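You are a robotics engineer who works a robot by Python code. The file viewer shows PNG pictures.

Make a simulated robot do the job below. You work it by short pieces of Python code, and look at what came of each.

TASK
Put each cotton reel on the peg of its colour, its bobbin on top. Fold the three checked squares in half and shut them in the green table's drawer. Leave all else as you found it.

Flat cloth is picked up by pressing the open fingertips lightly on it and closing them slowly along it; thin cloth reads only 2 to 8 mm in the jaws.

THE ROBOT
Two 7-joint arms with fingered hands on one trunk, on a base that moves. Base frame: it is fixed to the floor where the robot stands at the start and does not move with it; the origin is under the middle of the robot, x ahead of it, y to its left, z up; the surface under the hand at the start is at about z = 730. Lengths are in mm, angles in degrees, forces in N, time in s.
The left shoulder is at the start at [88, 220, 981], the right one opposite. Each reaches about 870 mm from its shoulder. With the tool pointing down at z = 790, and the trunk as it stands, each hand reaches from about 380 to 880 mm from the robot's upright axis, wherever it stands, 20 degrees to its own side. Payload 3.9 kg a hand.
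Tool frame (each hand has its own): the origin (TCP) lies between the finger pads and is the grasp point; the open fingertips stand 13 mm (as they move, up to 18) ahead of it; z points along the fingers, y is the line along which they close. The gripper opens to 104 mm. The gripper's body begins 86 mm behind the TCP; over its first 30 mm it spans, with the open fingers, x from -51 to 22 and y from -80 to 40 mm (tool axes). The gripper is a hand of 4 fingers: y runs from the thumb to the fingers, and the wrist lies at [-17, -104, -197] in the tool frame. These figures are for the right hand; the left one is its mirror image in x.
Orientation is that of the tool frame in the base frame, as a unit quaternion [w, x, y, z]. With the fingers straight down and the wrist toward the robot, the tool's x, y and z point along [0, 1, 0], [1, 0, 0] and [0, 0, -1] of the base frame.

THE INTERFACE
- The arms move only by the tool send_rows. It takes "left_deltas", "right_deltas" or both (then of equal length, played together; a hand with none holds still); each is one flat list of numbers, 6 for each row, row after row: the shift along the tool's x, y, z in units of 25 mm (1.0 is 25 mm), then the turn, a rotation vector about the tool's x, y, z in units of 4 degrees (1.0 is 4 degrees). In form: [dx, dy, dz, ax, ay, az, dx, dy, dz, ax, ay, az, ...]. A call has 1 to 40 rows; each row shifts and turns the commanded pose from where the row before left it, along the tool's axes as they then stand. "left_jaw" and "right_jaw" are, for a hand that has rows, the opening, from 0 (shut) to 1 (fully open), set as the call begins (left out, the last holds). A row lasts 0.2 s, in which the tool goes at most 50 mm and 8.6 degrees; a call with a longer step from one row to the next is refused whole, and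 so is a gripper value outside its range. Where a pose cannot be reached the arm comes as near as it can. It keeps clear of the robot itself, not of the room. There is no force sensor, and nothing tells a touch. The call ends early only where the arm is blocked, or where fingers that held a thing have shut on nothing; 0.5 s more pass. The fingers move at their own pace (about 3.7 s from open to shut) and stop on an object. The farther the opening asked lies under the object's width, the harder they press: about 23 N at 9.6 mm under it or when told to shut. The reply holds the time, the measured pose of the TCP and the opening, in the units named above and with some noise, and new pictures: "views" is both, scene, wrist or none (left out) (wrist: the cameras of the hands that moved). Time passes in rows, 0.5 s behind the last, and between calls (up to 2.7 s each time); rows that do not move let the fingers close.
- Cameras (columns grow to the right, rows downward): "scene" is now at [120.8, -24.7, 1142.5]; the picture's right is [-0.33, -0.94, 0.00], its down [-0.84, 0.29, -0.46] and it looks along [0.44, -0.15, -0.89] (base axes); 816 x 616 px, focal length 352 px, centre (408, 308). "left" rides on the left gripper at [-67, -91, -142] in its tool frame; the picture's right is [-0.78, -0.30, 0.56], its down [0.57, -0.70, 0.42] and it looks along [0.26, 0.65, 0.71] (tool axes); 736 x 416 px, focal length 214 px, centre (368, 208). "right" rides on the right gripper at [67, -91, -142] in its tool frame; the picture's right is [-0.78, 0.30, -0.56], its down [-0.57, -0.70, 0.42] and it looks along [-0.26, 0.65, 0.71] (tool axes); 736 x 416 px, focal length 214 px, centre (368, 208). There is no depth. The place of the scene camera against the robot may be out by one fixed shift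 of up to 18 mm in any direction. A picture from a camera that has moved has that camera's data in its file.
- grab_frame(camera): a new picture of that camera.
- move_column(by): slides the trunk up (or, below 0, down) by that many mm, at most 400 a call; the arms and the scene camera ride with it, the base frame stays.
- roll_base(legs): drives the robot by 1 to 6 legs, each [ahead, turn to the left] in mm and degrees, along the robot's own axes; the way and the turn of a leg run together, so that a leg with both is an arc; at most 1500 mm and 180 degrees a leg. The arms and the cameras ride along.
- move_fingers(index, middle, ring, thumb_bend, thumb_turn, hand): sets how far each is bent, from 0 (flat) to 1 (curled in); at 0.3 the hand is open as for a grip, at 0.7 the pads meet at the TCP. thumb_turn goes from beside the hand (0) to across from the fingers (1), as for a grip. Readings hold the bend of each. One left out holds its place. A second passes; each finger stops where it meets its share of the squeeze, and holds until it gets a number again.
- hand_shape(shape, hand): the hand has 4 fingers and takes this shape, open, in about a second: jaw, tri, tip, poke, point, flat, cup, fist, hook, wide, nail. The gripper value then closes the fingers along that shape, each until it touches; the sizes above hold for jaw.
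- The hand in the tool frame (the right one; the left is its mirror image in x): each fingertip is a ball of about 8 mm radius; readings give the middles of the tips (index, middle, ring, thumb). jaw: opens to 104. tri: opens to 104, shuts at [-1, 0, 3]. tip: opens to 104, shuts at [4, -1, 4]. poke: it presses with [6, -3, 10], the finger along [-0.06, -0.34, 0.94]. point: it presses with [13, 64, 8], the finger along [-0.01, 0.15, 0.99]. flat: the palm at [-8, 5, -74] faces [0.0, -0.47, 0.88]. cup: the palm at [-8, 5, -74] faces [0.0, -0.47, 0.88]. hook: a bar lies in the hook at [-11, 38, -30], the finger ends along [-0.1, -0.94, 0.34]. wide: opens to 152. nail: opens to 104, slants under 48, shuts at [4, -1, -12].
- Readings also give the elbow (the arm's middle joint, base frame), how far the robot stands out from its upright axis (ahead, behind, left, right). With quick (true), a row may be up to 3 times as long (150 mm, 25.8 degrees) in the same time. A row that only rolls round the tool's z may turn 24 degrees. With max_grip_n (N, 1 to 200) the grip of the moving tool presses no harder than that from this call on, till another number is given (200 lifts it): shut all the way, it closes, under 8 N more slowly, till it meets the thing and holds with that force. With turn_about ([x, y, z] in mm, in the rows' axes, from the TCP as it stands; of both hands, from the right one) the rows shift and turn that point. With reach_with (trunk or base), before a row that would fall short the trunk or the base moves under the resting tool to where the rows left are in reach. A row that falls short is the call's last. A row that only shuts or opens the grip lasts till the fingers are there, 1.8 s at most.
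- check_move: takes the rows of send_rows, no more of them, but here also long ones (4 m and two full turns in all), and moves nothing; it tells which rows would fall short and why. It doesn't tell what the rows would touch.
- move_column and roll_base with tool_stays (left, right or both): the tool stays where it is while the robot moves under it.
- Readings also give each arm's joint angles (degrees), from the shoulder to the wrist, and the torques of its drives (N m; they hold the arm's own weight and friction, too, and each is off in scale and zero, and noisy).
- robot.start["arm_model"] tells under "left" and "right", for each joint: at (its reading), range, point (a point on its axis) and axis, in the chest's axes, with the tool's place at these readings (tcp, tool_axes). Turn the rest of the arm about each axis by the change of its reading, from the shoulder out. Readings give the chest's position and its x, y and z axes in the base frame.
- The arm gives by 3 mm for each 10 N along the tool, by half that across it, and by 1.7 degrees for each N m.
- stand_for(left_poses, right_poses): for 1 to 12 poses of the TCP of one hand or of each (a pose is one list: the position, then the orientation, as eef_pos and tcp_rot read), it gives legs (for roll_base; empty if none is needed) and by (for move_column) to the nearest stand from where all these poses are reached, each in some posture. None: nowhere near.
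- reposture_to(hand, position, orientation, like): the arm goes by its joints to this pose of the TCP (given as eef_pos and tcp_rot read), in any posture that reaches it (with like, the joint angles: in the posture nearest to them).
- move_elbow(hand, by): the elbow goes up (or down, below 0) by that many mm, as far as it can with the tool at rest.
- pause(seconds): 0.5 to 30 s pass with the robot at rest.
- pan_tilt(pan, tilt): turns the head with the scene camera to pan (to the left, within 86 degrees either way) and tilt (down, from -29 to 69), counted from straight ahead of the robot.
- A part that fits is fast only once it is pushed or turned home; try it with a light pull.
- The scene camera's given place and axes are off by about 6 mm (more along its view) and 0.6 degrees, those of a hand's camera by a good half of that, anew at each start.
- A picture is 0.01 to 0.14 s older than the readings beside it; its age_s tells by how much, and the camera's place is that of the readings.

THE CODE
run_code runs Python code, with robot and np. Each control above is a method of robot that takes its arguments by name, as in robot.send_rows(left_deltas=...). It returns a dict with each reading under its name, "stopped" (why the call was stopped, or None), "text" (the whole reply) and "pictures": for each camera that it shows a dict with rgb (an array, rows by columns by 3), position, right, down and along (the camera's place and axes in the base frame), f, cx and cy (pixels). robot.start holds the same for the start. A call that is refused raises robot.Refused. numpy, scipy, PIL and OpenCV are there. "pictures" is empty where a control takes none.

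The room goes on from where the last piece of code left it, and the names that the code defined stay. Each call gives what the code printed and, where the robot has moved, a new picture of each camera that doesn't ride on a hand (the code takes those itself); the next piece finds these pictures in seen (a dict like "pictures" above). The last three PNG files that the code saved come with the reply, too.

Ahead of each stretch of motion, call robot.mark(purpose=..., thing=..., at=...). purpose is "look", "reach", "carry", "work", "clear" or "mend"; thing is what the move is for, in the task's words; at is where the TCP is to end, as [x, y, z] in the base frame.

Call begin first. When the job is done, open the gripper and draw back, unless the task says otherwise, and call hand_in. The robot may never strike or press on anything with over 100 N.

Request:
begin()

```text
The code runs in /workdir/runs/start0.
clock: 0.0
left_eef_pos: [557.7, 45.1, 837.6]
left_tcp_rot: [-0.002, 0.705, 0.709, 0.001]
left_finger_gap: 103.7
left_shape: jaw
left_bend: [0.3, 0.3, 0.3, 0.3, 0.98]
left_fingertips: [[-11.5, 59.1, 2.5], [10.6, 59.7, 3.8], [35.4, 60.3, -0.4], [-0.5, -60.1, 0.9]]
left_joint angles: [61.1, 45.5, -50.5, 121.1, 44.4, -98.2, 73.8]
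left_joint torques: [17.04, 4.72, 6.19, 2.71, -1.55, 0.28, 0.04]
left_elbow: [330.1, 365.1, 908.9]
right_eef_pos: [475.7, -395.8, 832.1]
right_tcp_rot: [-0.004, 0.706, 0.708, -0.001]
right_finger_gap: 103.7
right_shape: jaw
right_bend: [0.3, 0.3, 0.3, 0.3, 0.98]
right_fingertips: [[12.1, 59.6, 3.0], [-11.0, 59.9, 4.3], [-35.0, 59.4, 0.0], [0.3, -60.0, 1.6]]
right_joint angles: [-1.4, 57.9, 21.8, 131.6, 58.5, -92.0, 24.3]
right_joint torques: [9.89, 12.66, 5.48, 4.3, -1.05, 0.78, 0.0]
right_elbow: [92.0, -474.0, 825.9]
trunk travel left (down, up): [-424.0, 516.0]
robot x, y, heading: [0.7, 2.2, -0.2]
stands out: [630.0, 240.0, 440.0, 550.0]
chest position: [0.1, -0.1, 970.7]
chest axes: [[1.0, 0.0, -0.0001], [0.0, 1.0, 0.0001], [0.0001, -0.0001, 1.0]]
head pan, tilt: [-19.2, 62.4]
at 0 s; pictures: scene
```

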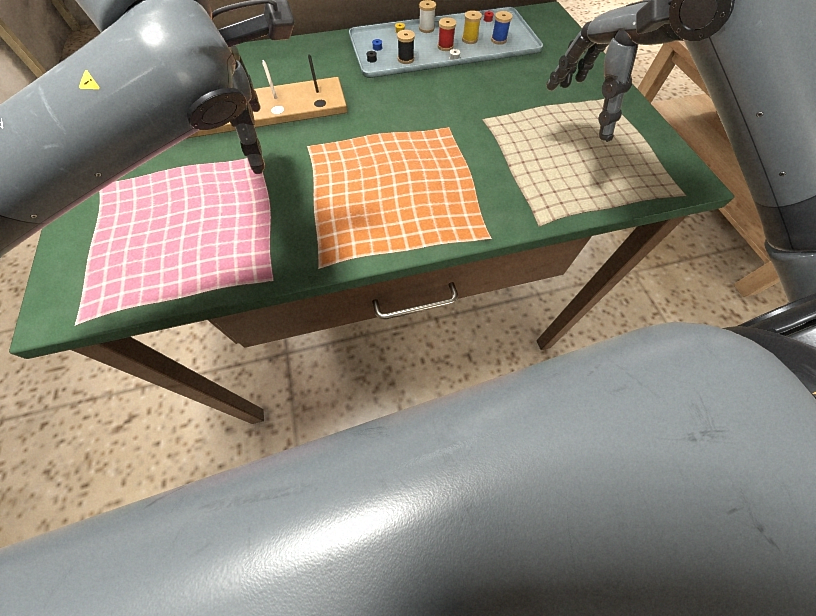

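```python
from PIL import Image
import numpy as np, json
print([k for k in robot.start.keys()])
print(robot.start['arm_model'])
pics={}
for c in ['scene','left','right']:
    r=robot.grab_frame(camera=c)
    p=r['pictures'][c]; pics[c]=p
    print(c,{k:(v if k!='rgb' else v.shape) for k,v in p.items()})
    im=Image.fromarray(p['rgb']); im.resize((im.width*2,im.height*2),Image.LANCZOS).save(f'{c}0.png')
print(r.keys()); print(r['text'])
```

```text
['stopped', 'text', 'clock', 'left_eef_pos', 'left_tcp_rot', 'left_finger_gap', 'left_shape', 'left_bend', 'left_fingertips', 'left_joint angles', 'left_joint torques', 'left_elbow', 'right_eef_pos', 'right_tcp_rot', 'right_finger_gap', 'right_shape', 'right_bend', 'right_fingertips', 'right_joint angles', 'right_joint torques', 'right_elbow', 'trunk travel left (down, up)', 'robot x, y, heading', 'stands out', 'chest position', 'chest axes', 'head pan, tilt', 'pictures', 'arm_model']
{'left': {'at': [61.11, 45.5, -50.46, 121.15, 44.43, -98.24, 73.81], 'range': [[-66.0, 170.0], [-23.0, 147.0], [-147.0, 147.0], [2.0, 144.0], [-164.0, 164.0], [-115.0, 115.0], [-172.0, 172.0]], 'point': [[69.9, 153.6, 0.1], [87.8, 220.0, 10.2], [154.7, 270.2, -12.9], [329.4, 364.7, -61.9], [373.9, 264.0, -35.9], [453.2, 60.9, 63.9], [486.2, 61.2, 19.9]], 'axis': [[0.0, -0.9554, -0.2954], [0.483, -0.2587, 0.8365], [-0.7708, -0.5788, 0.2662], [-0.1082, -0.2928, -0.95], [-0.1386, 0.9507, -0.2773], [-0.7664, -0.2803, -0.578], [-0.6009, -0.0052, 0.7993]], 'slides': [False, False, False, False, False, False, False], 'tcp': [557.5, 45.2, -132.8], 'tool_axes': [[-0.0044, 1.0, 0.0032], [1.0, 0.0044, -0.0011], [-0.0012, 0.0032, -1.0]]}, 'right': {'at': [-1.37, 57.87, 21.77, 131.57, 58.53, -91.95, 24.26], 'range': [[-66.0, 170.0], [-23.0, 147.0], [-147.0,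 147.0], [2.0, 144.0], [-164.0, 164.0], [-115.0, 115.0], [-172.0, 172.0]], 'point': [[69.9, -153.5, 0.1], [69.4, -223.0, 0.1], [67.8, -296.4, -46.0], [92.0, -473.9, -144.9], [187.6, -452.1, -88.6], [372.7, -413.4, 58.8], [405.5, -413.2, 14.6]], 'axis': [[0.0, -0.9553, 0.2956], [-0.9997, 0.0071, 0.0227], [-0.0181, -0.8468, -0.5316], [-0.3563, -0.4913, 0.7947], [0.7109, 0.4094, 0.5719], [0.3312, -0.9122, 0.2414], [0.5959, 0.0039, -0.8031]], 'slides': [False, False, False, False, False, False, False], 'tcp': [475.7, -395.7, -138.4], 'tool_axes': [[-0.0013, 1.0, 0.0038], [1.0, 0.0013, -0.0074], [-0.0074, 0.0038, -1.0]]}}
scene {'position': array([ 120.8,  -24.7, 1142.5]), 'right': array([-0.329 , -0.9443,  0.    ]), 'down': array([-0.8372,  0.2917, -0.4626]), 'along': array([ 0.4368, -0.1522, -0.8866]), 'f': 352.1, 'cx': 408.0, 'cy': 308.0, 'age_s': 0.019, 'rgb': (616, 816, 3)}
left {'position': array([467.6, -22.6, 979.7]), 'right': array([-0.2943, -0.7753, -0.5588]), 'down': array([-0.7038,  0.5714, -0.4221]), 'along': array([ 0.6466,  0.269 , -0.7138]), 'f': 213.6, 'cx': 368.0, 'cy': 208.0, 'age_s': 0.03, 'rgb': (416, 736, 3)}
right {'position': array([ 386.2, -330. ,  975.4]), 'right': array([ 0.3006, -0.7774,  0.5525]), 'down': array([-0.7043, -0.5715, -0.4211]), 'along': array([ 0.6431, -0.2625, -0.7194]), 'f': 213.6, 'cx': 368.0, 'cy': 208.0, 'age_s': 0.023, 'rgb': (416, 736, 3)}
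dict_keys(['stopped', 'text', 'taken', 'pictures'])
taken
at 0 s; pictures: scene0.png, left0.png, right0.png
```

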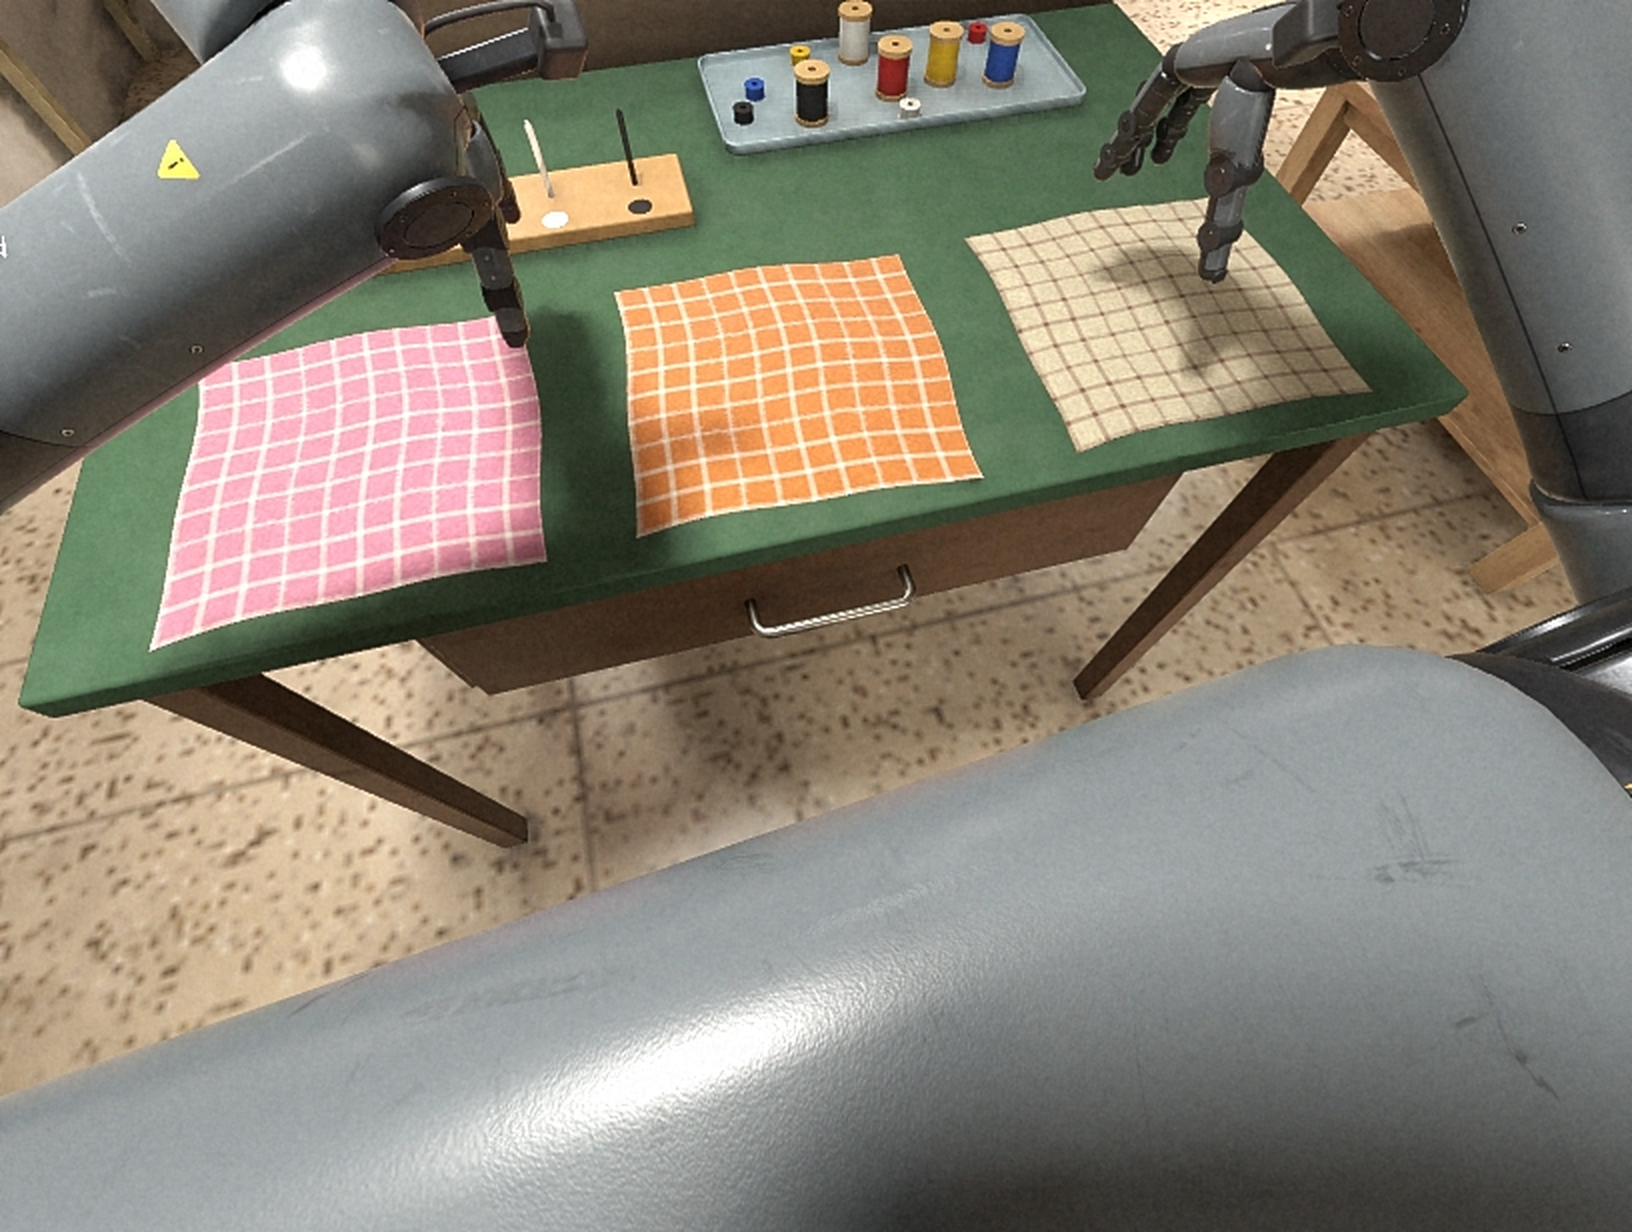

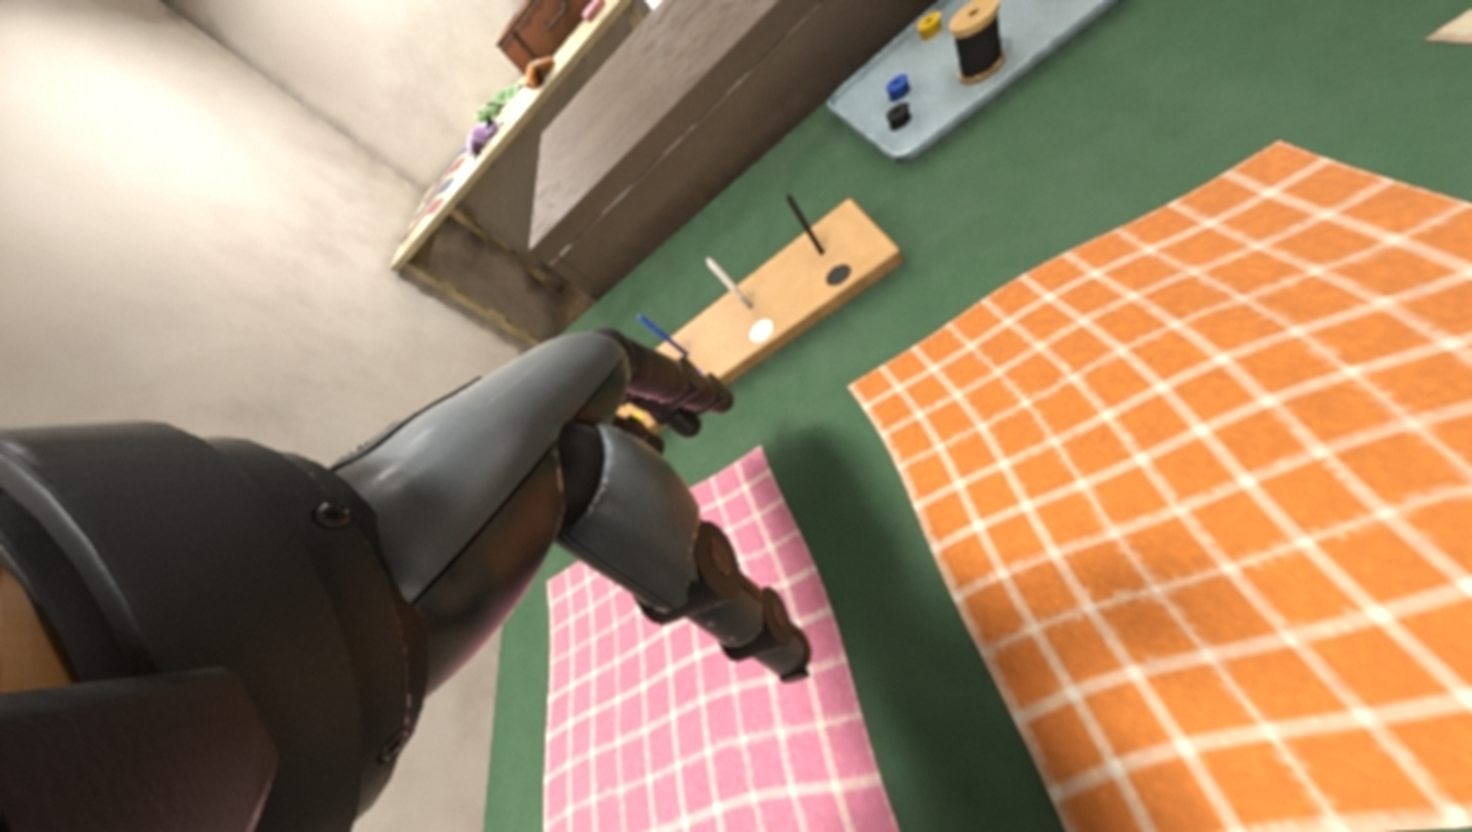

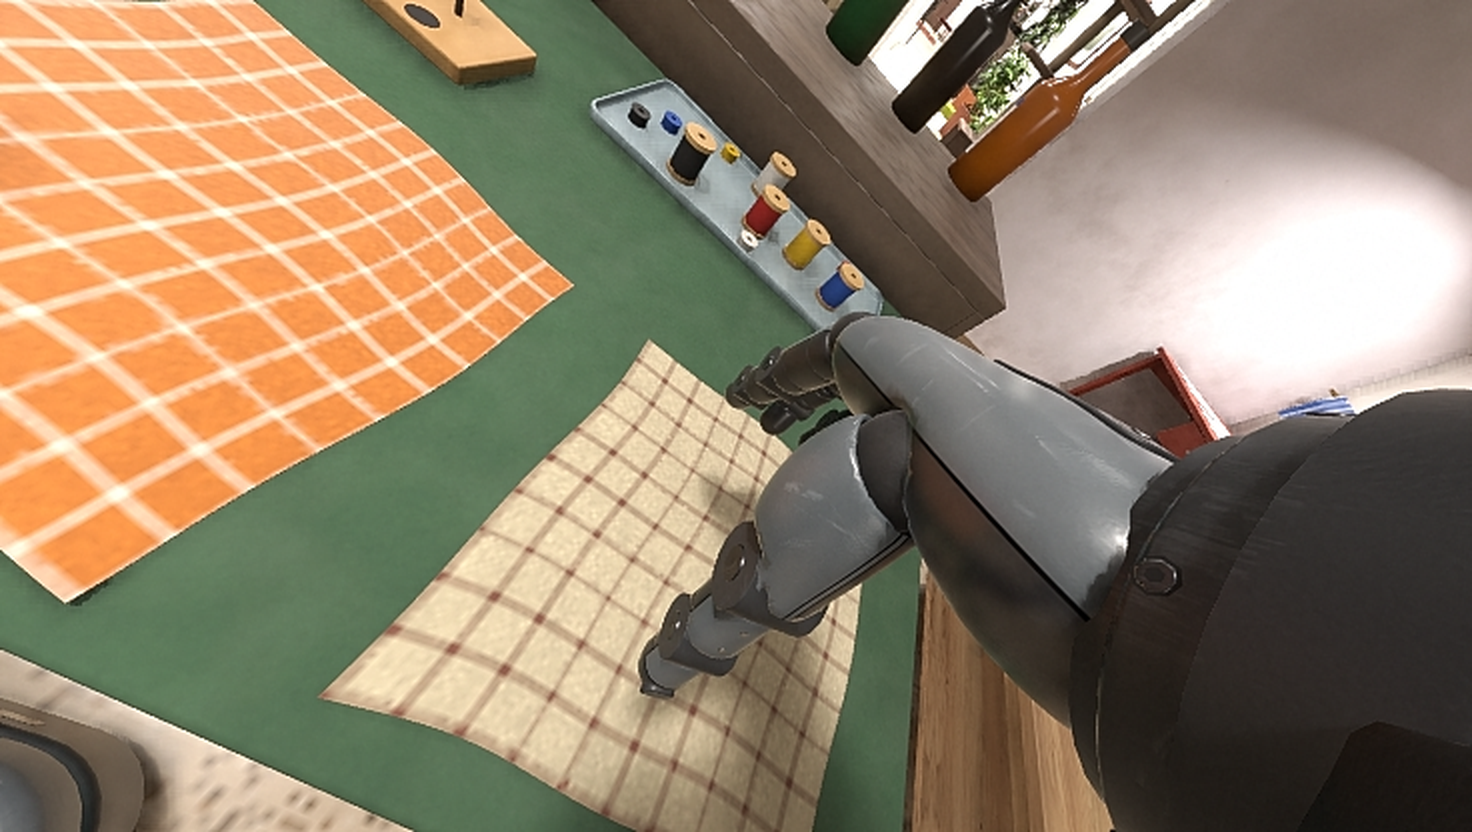

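```python
import cv2, pickle
from scipy.spatial.transform import Rotation as Rot, Slerp
from scipy.optimize import least_squares
np.set_printoptions(precision=1,suppress=True,linewidth=160)
def ray(p,u,v):
    d=np.array(p['along'])+np.array(p['right'])*(u-p['cx'])/p['f']+np.array(p['down'])*(v-p['cy'])/p['f']
    return np.array(p['position'],float),d/np.linalg.norm(d)
def onz(p,u,v,z):
    o,d=ray(p,u,v); return o+d*(z-o[2])/d[2]
def proj(p,X):
    X=np.array(X,float)-np.array(p['position'])
    z=X@np.array(p['along'])
    return np.stack([p['cx']+p['f']*(X@np.array(p['right']))/z,p['cy']+p['f']*(X@np.array(p['down']))/z],-1)
def tri(*obs):
    A=np.zeros((3,3));b=np.zeros(3)
    for p,u,v in obs:
        o,d=ray(p,u,v);M=np.eye(3)-np.outer(d,d);A+=M;b+=M@o
    X=np.linalg.solve(A,b)
    return X,[round(float(np.linalg.norm(np.cross(X-ray(p,u,v)[0],ray(p,u,v)[1]))),1) for p,u,v in obs]
def crop(p,box,s,name,grid=20,marks=None):
    im=Image.fromarray(p['rgb']).crop(box); im=im.resize((im.width*s,im.height*s),Image.BICUBIC)
    a=np.array(im).copy()
    if grid:
        for x in range((box[0]//grid+1)*grid,box[2],grid):
            X=int((x-box[0])*s); cv2.line(a,(X,0),(X,8),(255,255,0),1); cv2.putText(a,str(x),(X-12,20),cv2.FONT_HERSHEY_SIMPLEX,0.4,(255,255,0),1)
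        for y in range((box[1]//grid+1)*grid,box[3],grid):
            Y=int((y-box[1])*s); cv2.line(a,(0,Y),(8,Y),(255,255,0),1); cv2.putText(a,str(y),(10,Y+4),cv2.FONT_HERSHEY_SIMPLEX,0.4,(255,255,0),1)
    if marks is not None:
        for m in marks:
            cv2.drawMarker(a,(int(round((m[0]-box[0])*s)),int(round((m[1]-box[1])*s))),(255,0,255),cv2.MARKER_CROSS,9,1)
    Image.fromarray(a).save(name)
S,L,R=pics['scene'],pics['left'],pics['right']
pics0=dict(pics)
for n,o in {'orange far right':[(S,450,127.5),(L,640.5,70.5),(R,286.5,143.5)],'orange far left':[(S,307.3,146.5),(L,424,193),(R,127,0.5)],'beige far left':[(S,482.5,119),(L,713,19.5),(R,325,170)],
 'orange near right':[(S,491.5,239),(R,33,301)],'beige near left':[(S,539.5,225.5),(R,159.5,348)],
 'black reel top':[(S,406,35),(L,487,7),(R,350,68)],'black bobbin':[(S,371.5,54),(L,449,55),(R,320.5,55)],
 'blackpeg top':[(S,310,55),(L,394.5,97.5)],'blackpeg base':[(S,317,92),(L,411,126),(R,229,7)],'whitepeg top':[(S,264,60),(L,354,129)],'whitepeg base':[(S,275,98),(L,375.5,153)]}.items():
    print(n,*tri(*o))
for n,(u,v) in {'tab nl':(10,352),'tab nr':(733,197),'tab fr':(556,2),'pink nl':(75,325),'pink nr':(273,280),'pink fl':(100,186),'or nl':(319,268),'beige nr':(686,196)}.items(): print(n,onz(S,u,v,730))
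crop(S,(330,0,560,90),6,'a.png'); crop(R,(280,30,460,170),7,'b.png')
```

```text
orange far right [ 622.7 -268.2  733.2] [16.1, 10.3, 9.7]
orange far left [646.3 -25.7 742.1] [13.3, 10.5, 9.5]
beige far left [ 627.5 -333.9  731. ] [15.7, 9.3, 9.3]
orange near right [ 372.5 -238.5  753.7] [4.2, 4.2]
beige near left [ 372.1 -310.9  756.2] [2.5, 2.5]
black reel top [ 840.5 -260.1  779.1] [18.0, 9.7, 9.9]
black bobbin [ 856.  -194.8  750.4] [17.3, 10.4, 9.3]
blackpeg top [685.3 -62.1 859.6] [13.4, 13.4]
blackpeg base [760.8 -69.2 755.9] [15.6, 10.7, 9.3]
whitepeg top [533.2 -14.7 943. ] [0.3, 0.3]
whitepeg base [639.9  -6.2 845.7] [4.1, 4.1]
tab nl [428.3 391.  730. ]
tab nr [ 341.9 -646.   730. ]
tab fr [ 994.3 -708.   730. ]
pink nl [441.9 317.9 730. ]
pink nr [426.4  65.9 730. ]
pink fl [697.1 300.6 730. ]
or nl [425.    1.7 730. ]
beige nr [ 368.1 -577.3  730. ]
at 0 s; pictures: a.png, b.png
```

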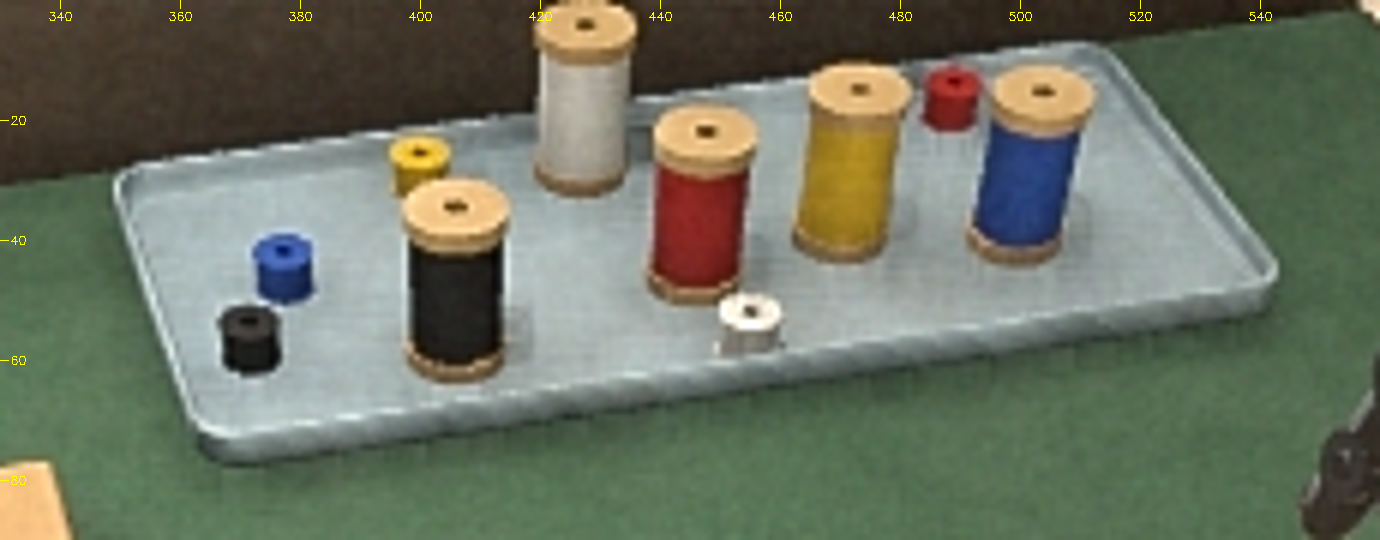

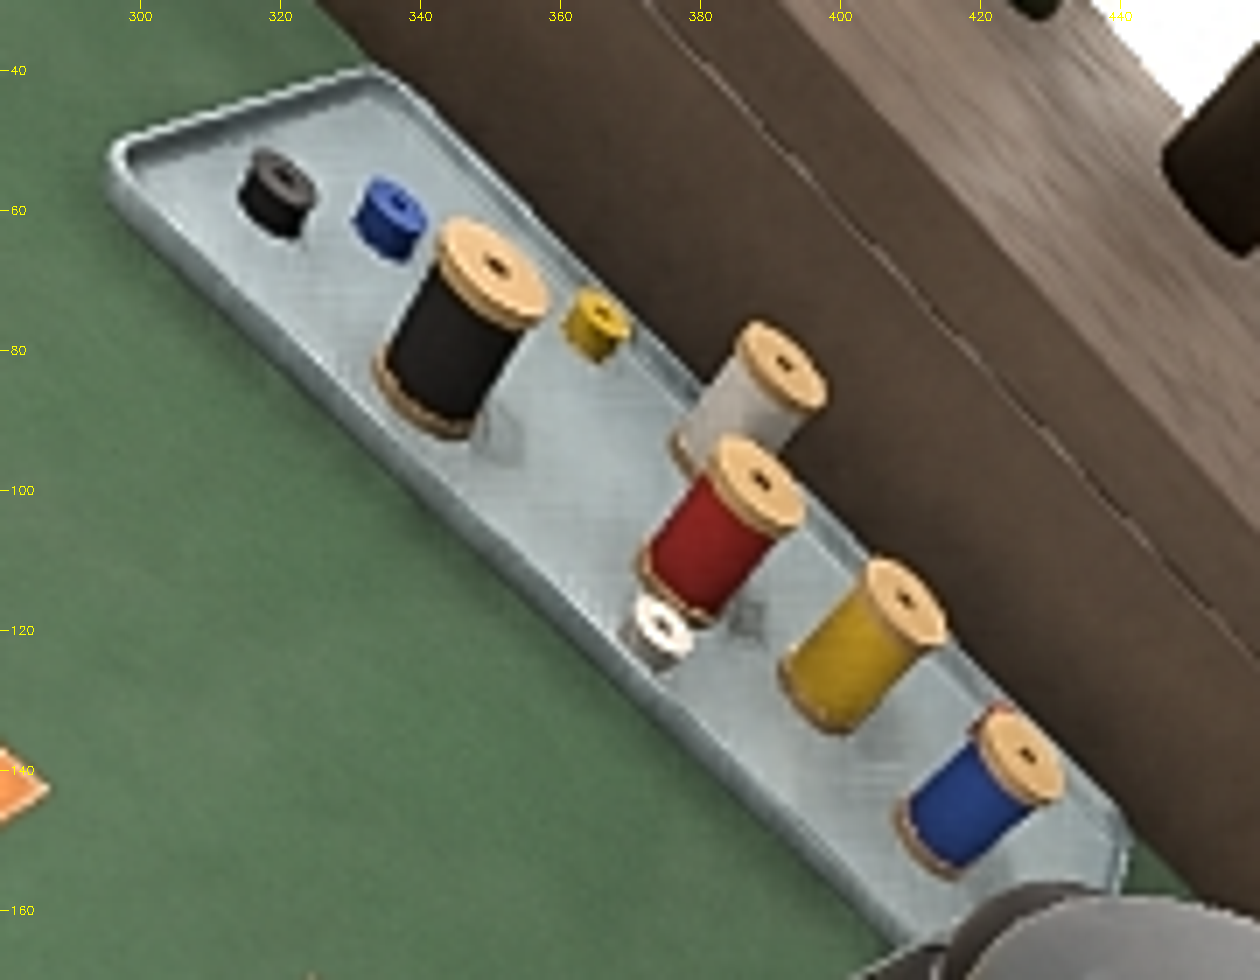

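```python
LOG=[]
def keep(r):
    global last
    if 'right_eef_pos' in r: last=r
    return r
last=robot.start
robot.mark(purpose="look",thing="cotton reels, bobbins and pegs",at=[475.7,-395.8,832.1])
r=keep(robot.pan_tilt(pan=-8,tilt=40))
S1=r['pictures']['scene']
print({k:v for k,v in S1.items() if k!='rgb'})
for z in (100,200,300,400): print(z,onz(R,72,385,z),onz(R,40,365,z))
im=Image.fromarray(S1['rgb']); im.resize((im.width*2,im.height*2),Image.LANCZOS).save('a.png')
```

```text
{'position': array([ 152.3,  -14.5, 1177.6]), 'right': array([-0.1, -1. , -0. ]), 'down': array([-0.6,  0.1, -0.8]), 'along': array([ 0.8, -0.1, -0.6]), 'f': 352.1, 'cx': 408.0, 'cy': 308.0, 'age_s': 0.047}
100 [ 215.8 -167.1  100. ] [229.4 -91.6 100. ]
200 [ 235.2 -185.7  200. ] [ 247.4 -118.9  200. ]
300 [ 254.7 -204.3  300. ] [ 265.3 -146.1  300. ]
400 [ 274.2 -222.9  400. ] [ 283.2 -173.3  400. ]
at 1 s; pictures: scene, a.png
```

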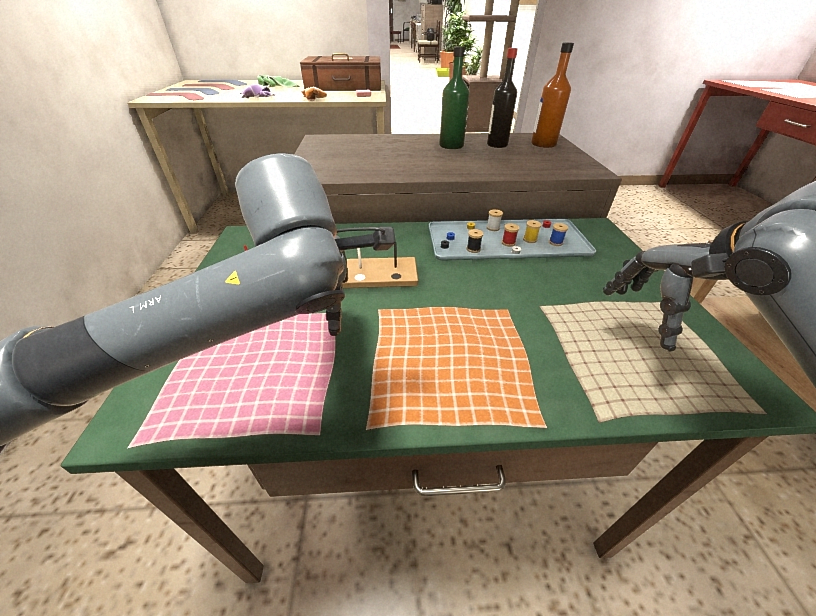

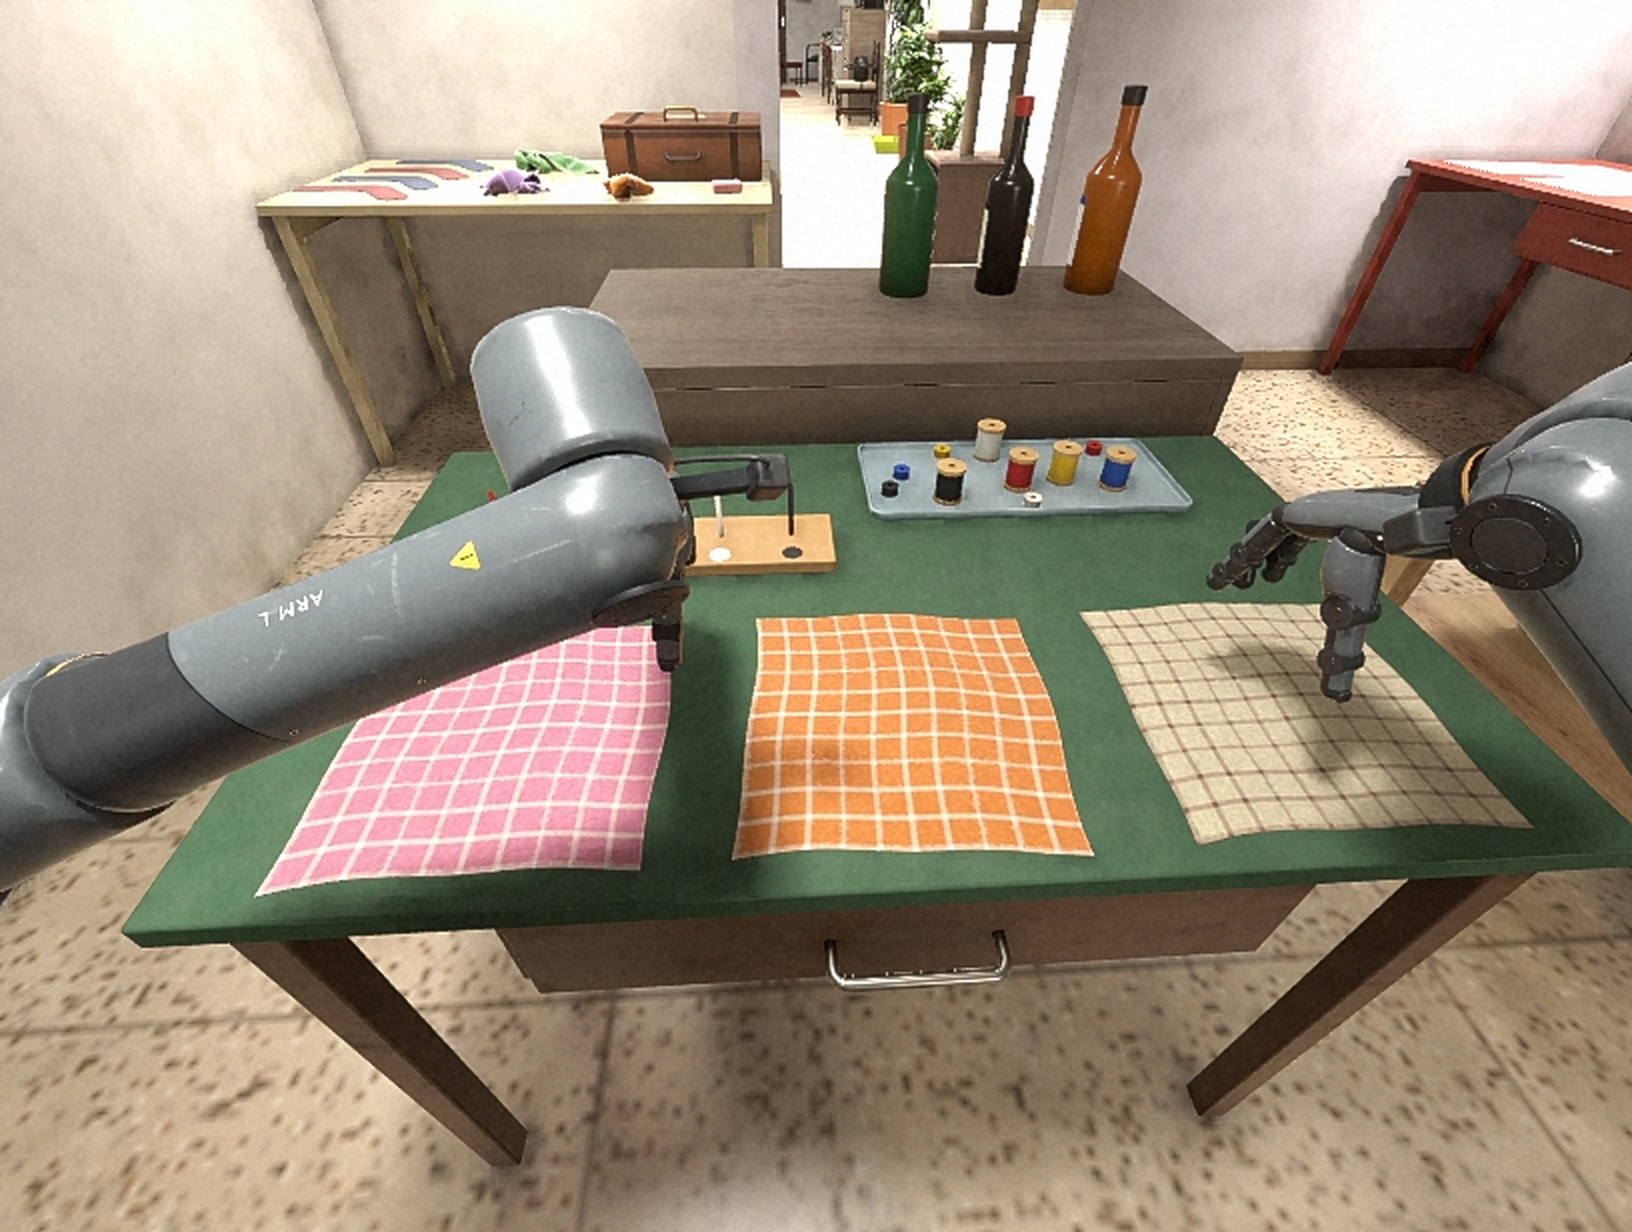

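```python
np.set_printoptions(precision=2,suppress=True,linewidth=160)
def top(p,x0,x1,y0,y1,z,res=1.0):
    xs=np.arange(x1,x0,-res); ys=np.arange(y1,y0,-res)
    X,Y=np.meshgrid(xs,ys,indexing='ij')
    P=np.stack([X,Y,np.full_like(X,z,dtype=float)],-1)
    uv=proj(p,P)-0.5
    dep=(P-np.array(p['position']))@np.array(p['along']); uv[dep<10]=-99
    return cv2.remap(p['rgb'],uv[...,0].astype(np.float32),uv[...,1].astype(np.float32),cv2.INTER_CUBIC)
def gridtop(a,x0,x1,y0,y1,res=1.0,step=50):
    a=a.copy()
    for x in range(int(np.ceil(x0/step))*step,int(x1),step):
        r=int((x1-x)/res); cv2.line(a,(0,r),(10,r),(255,255,0),1); cv2.putText(a,str(x),(12,r+4),cv2.FONT_HERSHEY_SIMPLEX,0.4,(255,255,0),1)
        for y in range(int(np.ceil(y0/step))*step,int(y1),step):
            cv2.drawMarker(a,(int((y1-y)/res),r),(0,0,255),cv2.MARKER_CROSS,5,1)
    for y in range(int(np.ceil(y0/step))*step,int(y1),step):
        c=int((y1-y)/res); cv2.line(a,(c,0),(c,10),(255,255,0),1); cv2.putText(a,str(y),(c-14,22),cv2.FONT_HERSHEY_SIMPLEX,0.4,(255,255,0),1)
    return a
B=(330,1050,-720,420)
ims=[gridtop(top(p,*B,730),*B) for p in (S,S1,L,R)]
Image.fromarray(np.vstack([np.hstack(ims[:2]),np.hstack(ims[2:])])).save('a.png')
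crop(S1,(420,200,600,270),8,'b.png',grid=10)
```

```text
at 1 s; pictures: b.png
```

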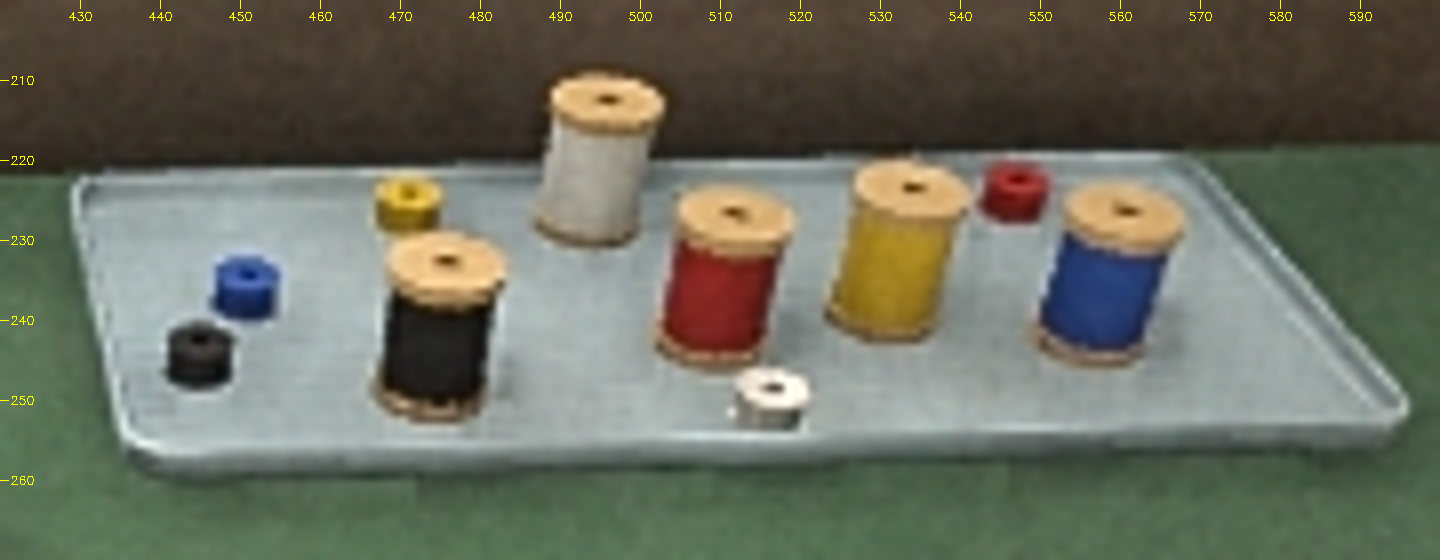

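View /workdir/runs/start0/a.png

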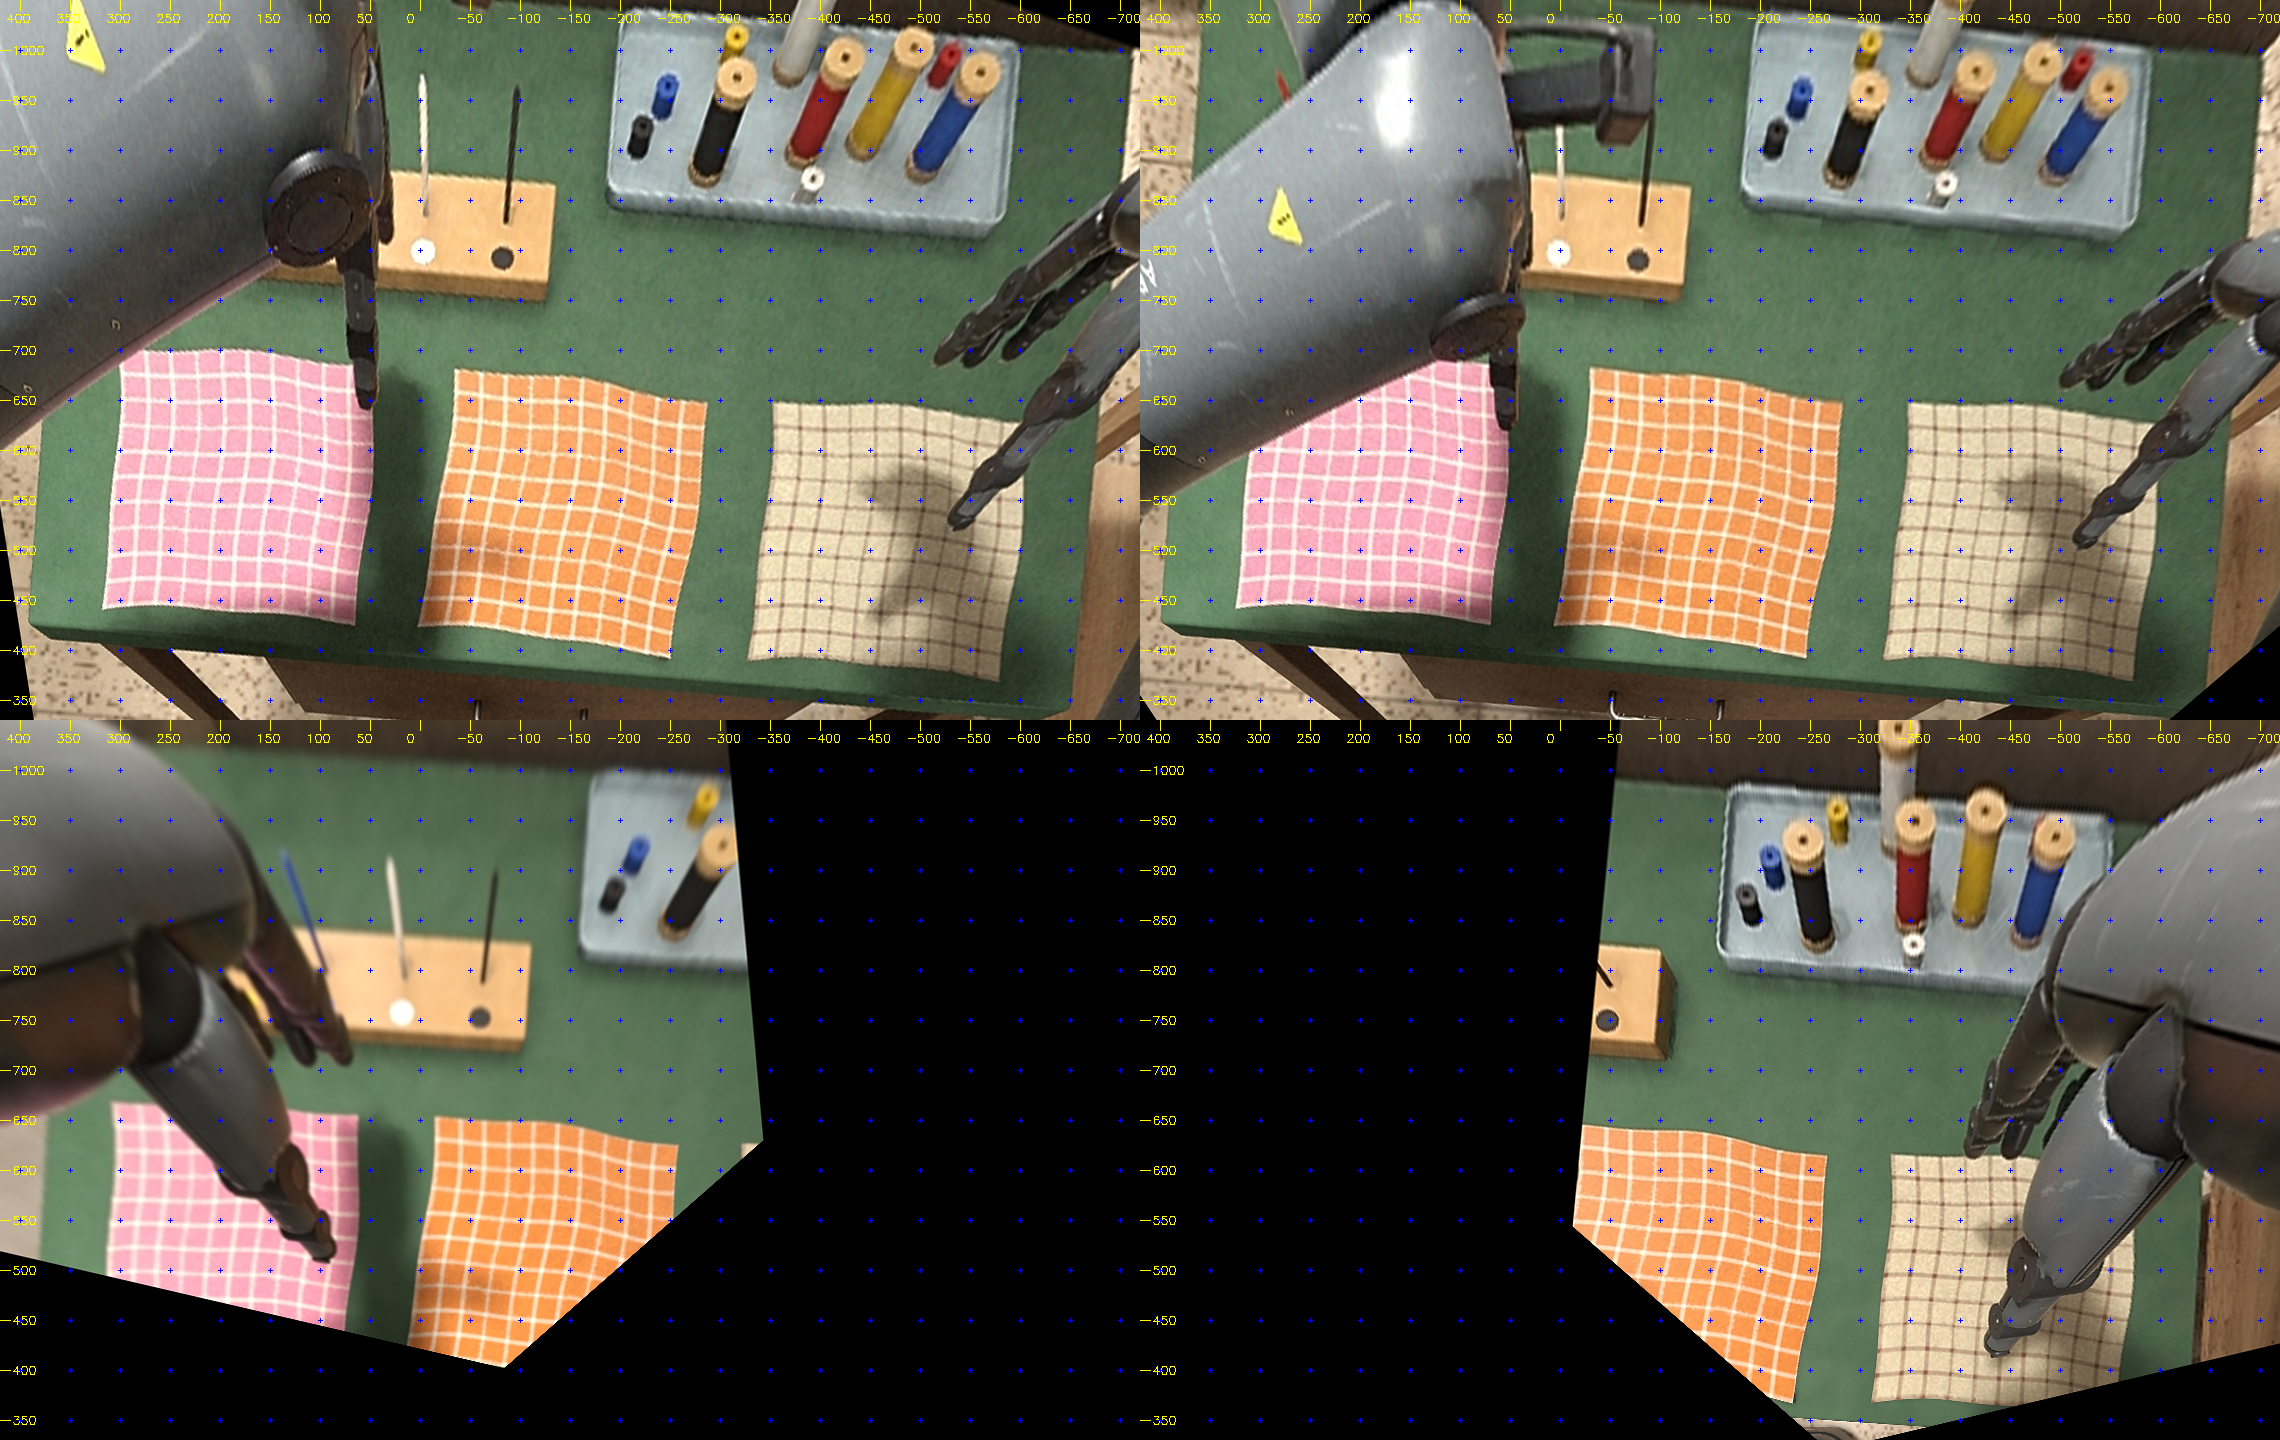

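```python
R0=Rot.from_matrix(np.array([[0,1,0],[1,0,0],[0,0,-1.]]).T)
def Rz(a): return Rot.from_euler('z',a,degrees=True)
def down(yaw=0,pitch=0,roll=0):
    # pitch>0: fingers lean away from the wrist side; about the hand's own left-right axis
    return Rz(yaw)*Rot.from_euler('y',-pitch,degrees=True)*Rot.from_euler('x',roll,degrees=True)*R0
def q2R(q): return Rot.from_quat([q[1],q[2],q[3],q[0]])
def R2q(R): q=R.as_quat(); return [float(q[3]),float(q[0]),float(q[1]),float(q[2])]
def meas(h,r=None):
    r=r or last; return np.array(r[h+'_eef_pos'],float),q2R(r[h+'_tcp_rot'])
cmd={h:meas(h) for h in('left','right')}
def plan(start,wps,v=45,blend=40,acc=18,w=7.5,n=None):
    """wps: (p,R[,speed mm/row]); returns poses per row"""
    P=[np.array(start[0],float)];Q=[start[1]];V=[]
    for k in wps:
        P.append(np.array(k[0],float));Q.append(k[1] if k[1] is not None else Q[-1]);V.append(k[2] if len(k)>2 else v)
    Ls=[max(np.linalg.norm(P[i+1]-P[i]),np.degrees((Q[i].inv()*Q[i+1]).magnitude())*1.0,1e-3) for i in range(len(V))]
    s=np.concatenate([[0],np.cumsum(Ls)]); N=1500
    u=np.linspace(0,s[-1],N); P=np.array(P)
    X=np.stack([np.interp(u,s,P[:,k]) for k in range(3)],1)
    for i in range(1,len(V)):
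        b=blend[i-1] if isinstance(blend,(list,tuple)) else blend
        b=min(b,Ls[i-1]*(0.5 if i>1 else 0.9),Ls[i]*(0.5 if i<len(V)-1 else 0.9))
        if b<=0: continue
        m=(u>s[i]-b)&(u<s[i]+b); t=((u[m]-s[i]+b)/(2*b))[:,None]
        A=P[i]+(P[i-1]-P[i])*b/Ls[i-1];C=P[i]+(P[i+1]-P[i])*b/Ls[i]
        X[m]=(1-t)**2*A+2*t*(1-t)*P[i]+t**2*C
    sl=Slerp(s,Rot.concatenate(Q)); RR=sl(np.clip(u,0,s[-1]))
    du=u[1]-u[0]; seg=np.clip(np.searchsorted(s,u[:-1]+du/2)-1,0,len(V)-1)
    dx=np.linalg.norm(np.diff(X,axis=0),axis=1); da=np.degrees((RR[:-1].inv()*RR[1:]).magnitude())
    vm=np.minimum(np.array(V)[seg]*du/np.maximum(dx,1e-9),w*du/np.maximum(da,1e-9)); vm=np.minimum(vm,60)
    vv=vm.copy(); vv[0]=min(vv[0],acc*0.3); vv[-1]=min(vv[-1],acc*0.2)
    for i in range(1,N-1): vv[i]=min(vv[i],np.sqrt(vv[i-1]**2+2*acc*du))
    for i in range(N-3,-1,-1): vv[i]=min(vv[i],np.sqrt(vv[i+1]**2+2*acc*du))
    T=np.concatenate([[0],np.cumsum(du/vv)]); k=max(int(np.ceil(T[-1])),n or 1)
    uu=np.interp(np.linspace(0,T[-1],k+1)[1:],T,u)
    return [(np.array([np.interp(a,u,X[:,j]) for j in range(3)]),sl(min(a,s[-1]))) for a in uu]
def rows(start,poses):
    out=[];p,Rr=start
    for q,Qr in poses:
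        out+=list(Rr.inv().apply(q-p)/25)+list(np.degrees((Rr.inv()*Qr).as_rotvec())/4); p,Rr=q,Qr
    return [float(x) for x in out]
def show(r,hs=('right',)):
    for h in hs:
        p,Rr=meas(h,r); e=np.degrees((Rr*cmd[h][1].inv()).as_rotvec())
        print(h,'t',r['clock'],'p',p,'err',p-cmd[h][0],'rot',e,'gap',r[h+'_finger_gap'],'elbow',r[h+'_elbow'],'q',r[h+'_joint angles'])
    if r['stopped']: print('STOPPED',r['stopped'])
def go(left=None,right=None,check=False,hold=0,quiet=False,**kw):
    pk={k:kw.pop(k) for k in('v','blend','acc','w','n') if k in kw}
    W={h:x for h,x in(('left',left),('right',right)) if x is not None}
    PP={h:plan(cmd[h],W[h],**pk) for h in W}
    n=max(len(x) for x in PP.values()); pk['n']=n
    PP={h:plan(cmd[h],W[h],**pk) for h in W}
    for h in PP: PP[h]+= [PP[h][-1]]*hold
    return play(PP,check=check,quiet=quiet,**kw)
def play(PP,check=False,quiet=False,**kw):
    n=len(next(iter(PP.values())))
    if check:
        r=robot.check_move(**{h+'_deltas':rows(cmd[h],PP[h][:40]) for h in PP}); print(n,'rows:',r['text']); return r
    for a in range(0,n,40):
        r=keep(robot.send_rows(**{h+'_deltas':rows(cmd[h],PP[h][a:a+40]) for h in PP},**kw))
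        for h in PP: cmd[h]=PP[h][a:a+40][-1]
        if r['stopped']: break
    if not quiet or r['stopped']: show(r,tuple(PP))
    if r['stopped']:
        print(r['text'])
        for h in PP: cmd[h]=meas(h)
    return r
def pose7(p,Rr): return [float(x) for x in p]+R2q(Rr)
print(robot.stand_for(right_poses=[pose7([925,-480,742],down(-20)),pose7([790,258,900],down(40)),pose7([790,258,780],down(40)),pose7([940,-278,742],down(-5))])['text'])
print('wall',onz(S1,150,285,0),onz(S1,190,232,0))
print('sideboard corner',tri((S1,621,179),(R,502,155)))
print('handle',tri((S,378,314),(S1,419,491)),tri((S,456,298),(S1,503,486)))
go(left=[([550,450,860],down(-45))],check=True);
```

```text
legs: [[225.0, 0.0], [0.0, 30.0]]
by: 0.0
wall [1938.23 1201.4     0.  ] [2564.63 1183.9     0.  ]
sideboard corner (array([1051.86, -739.37,  807.35]), [11.6, 11.6])
handle (array([354.53, -58.66, 678.22]), [0.7, 0.7]) (array([ 357.26, -186.49,  645.76]), [2.6, 2.6])
12 rows: every row is in reach
left fingertips at the last pose, as now bent (base frame): [[584.0, 400.0, 857.0], [601.0, 416.0, 856.0], [618.0, 432.0, 860.0], [508.0, 493.0, 859.0]]
at 1 s; pictures: scene
```

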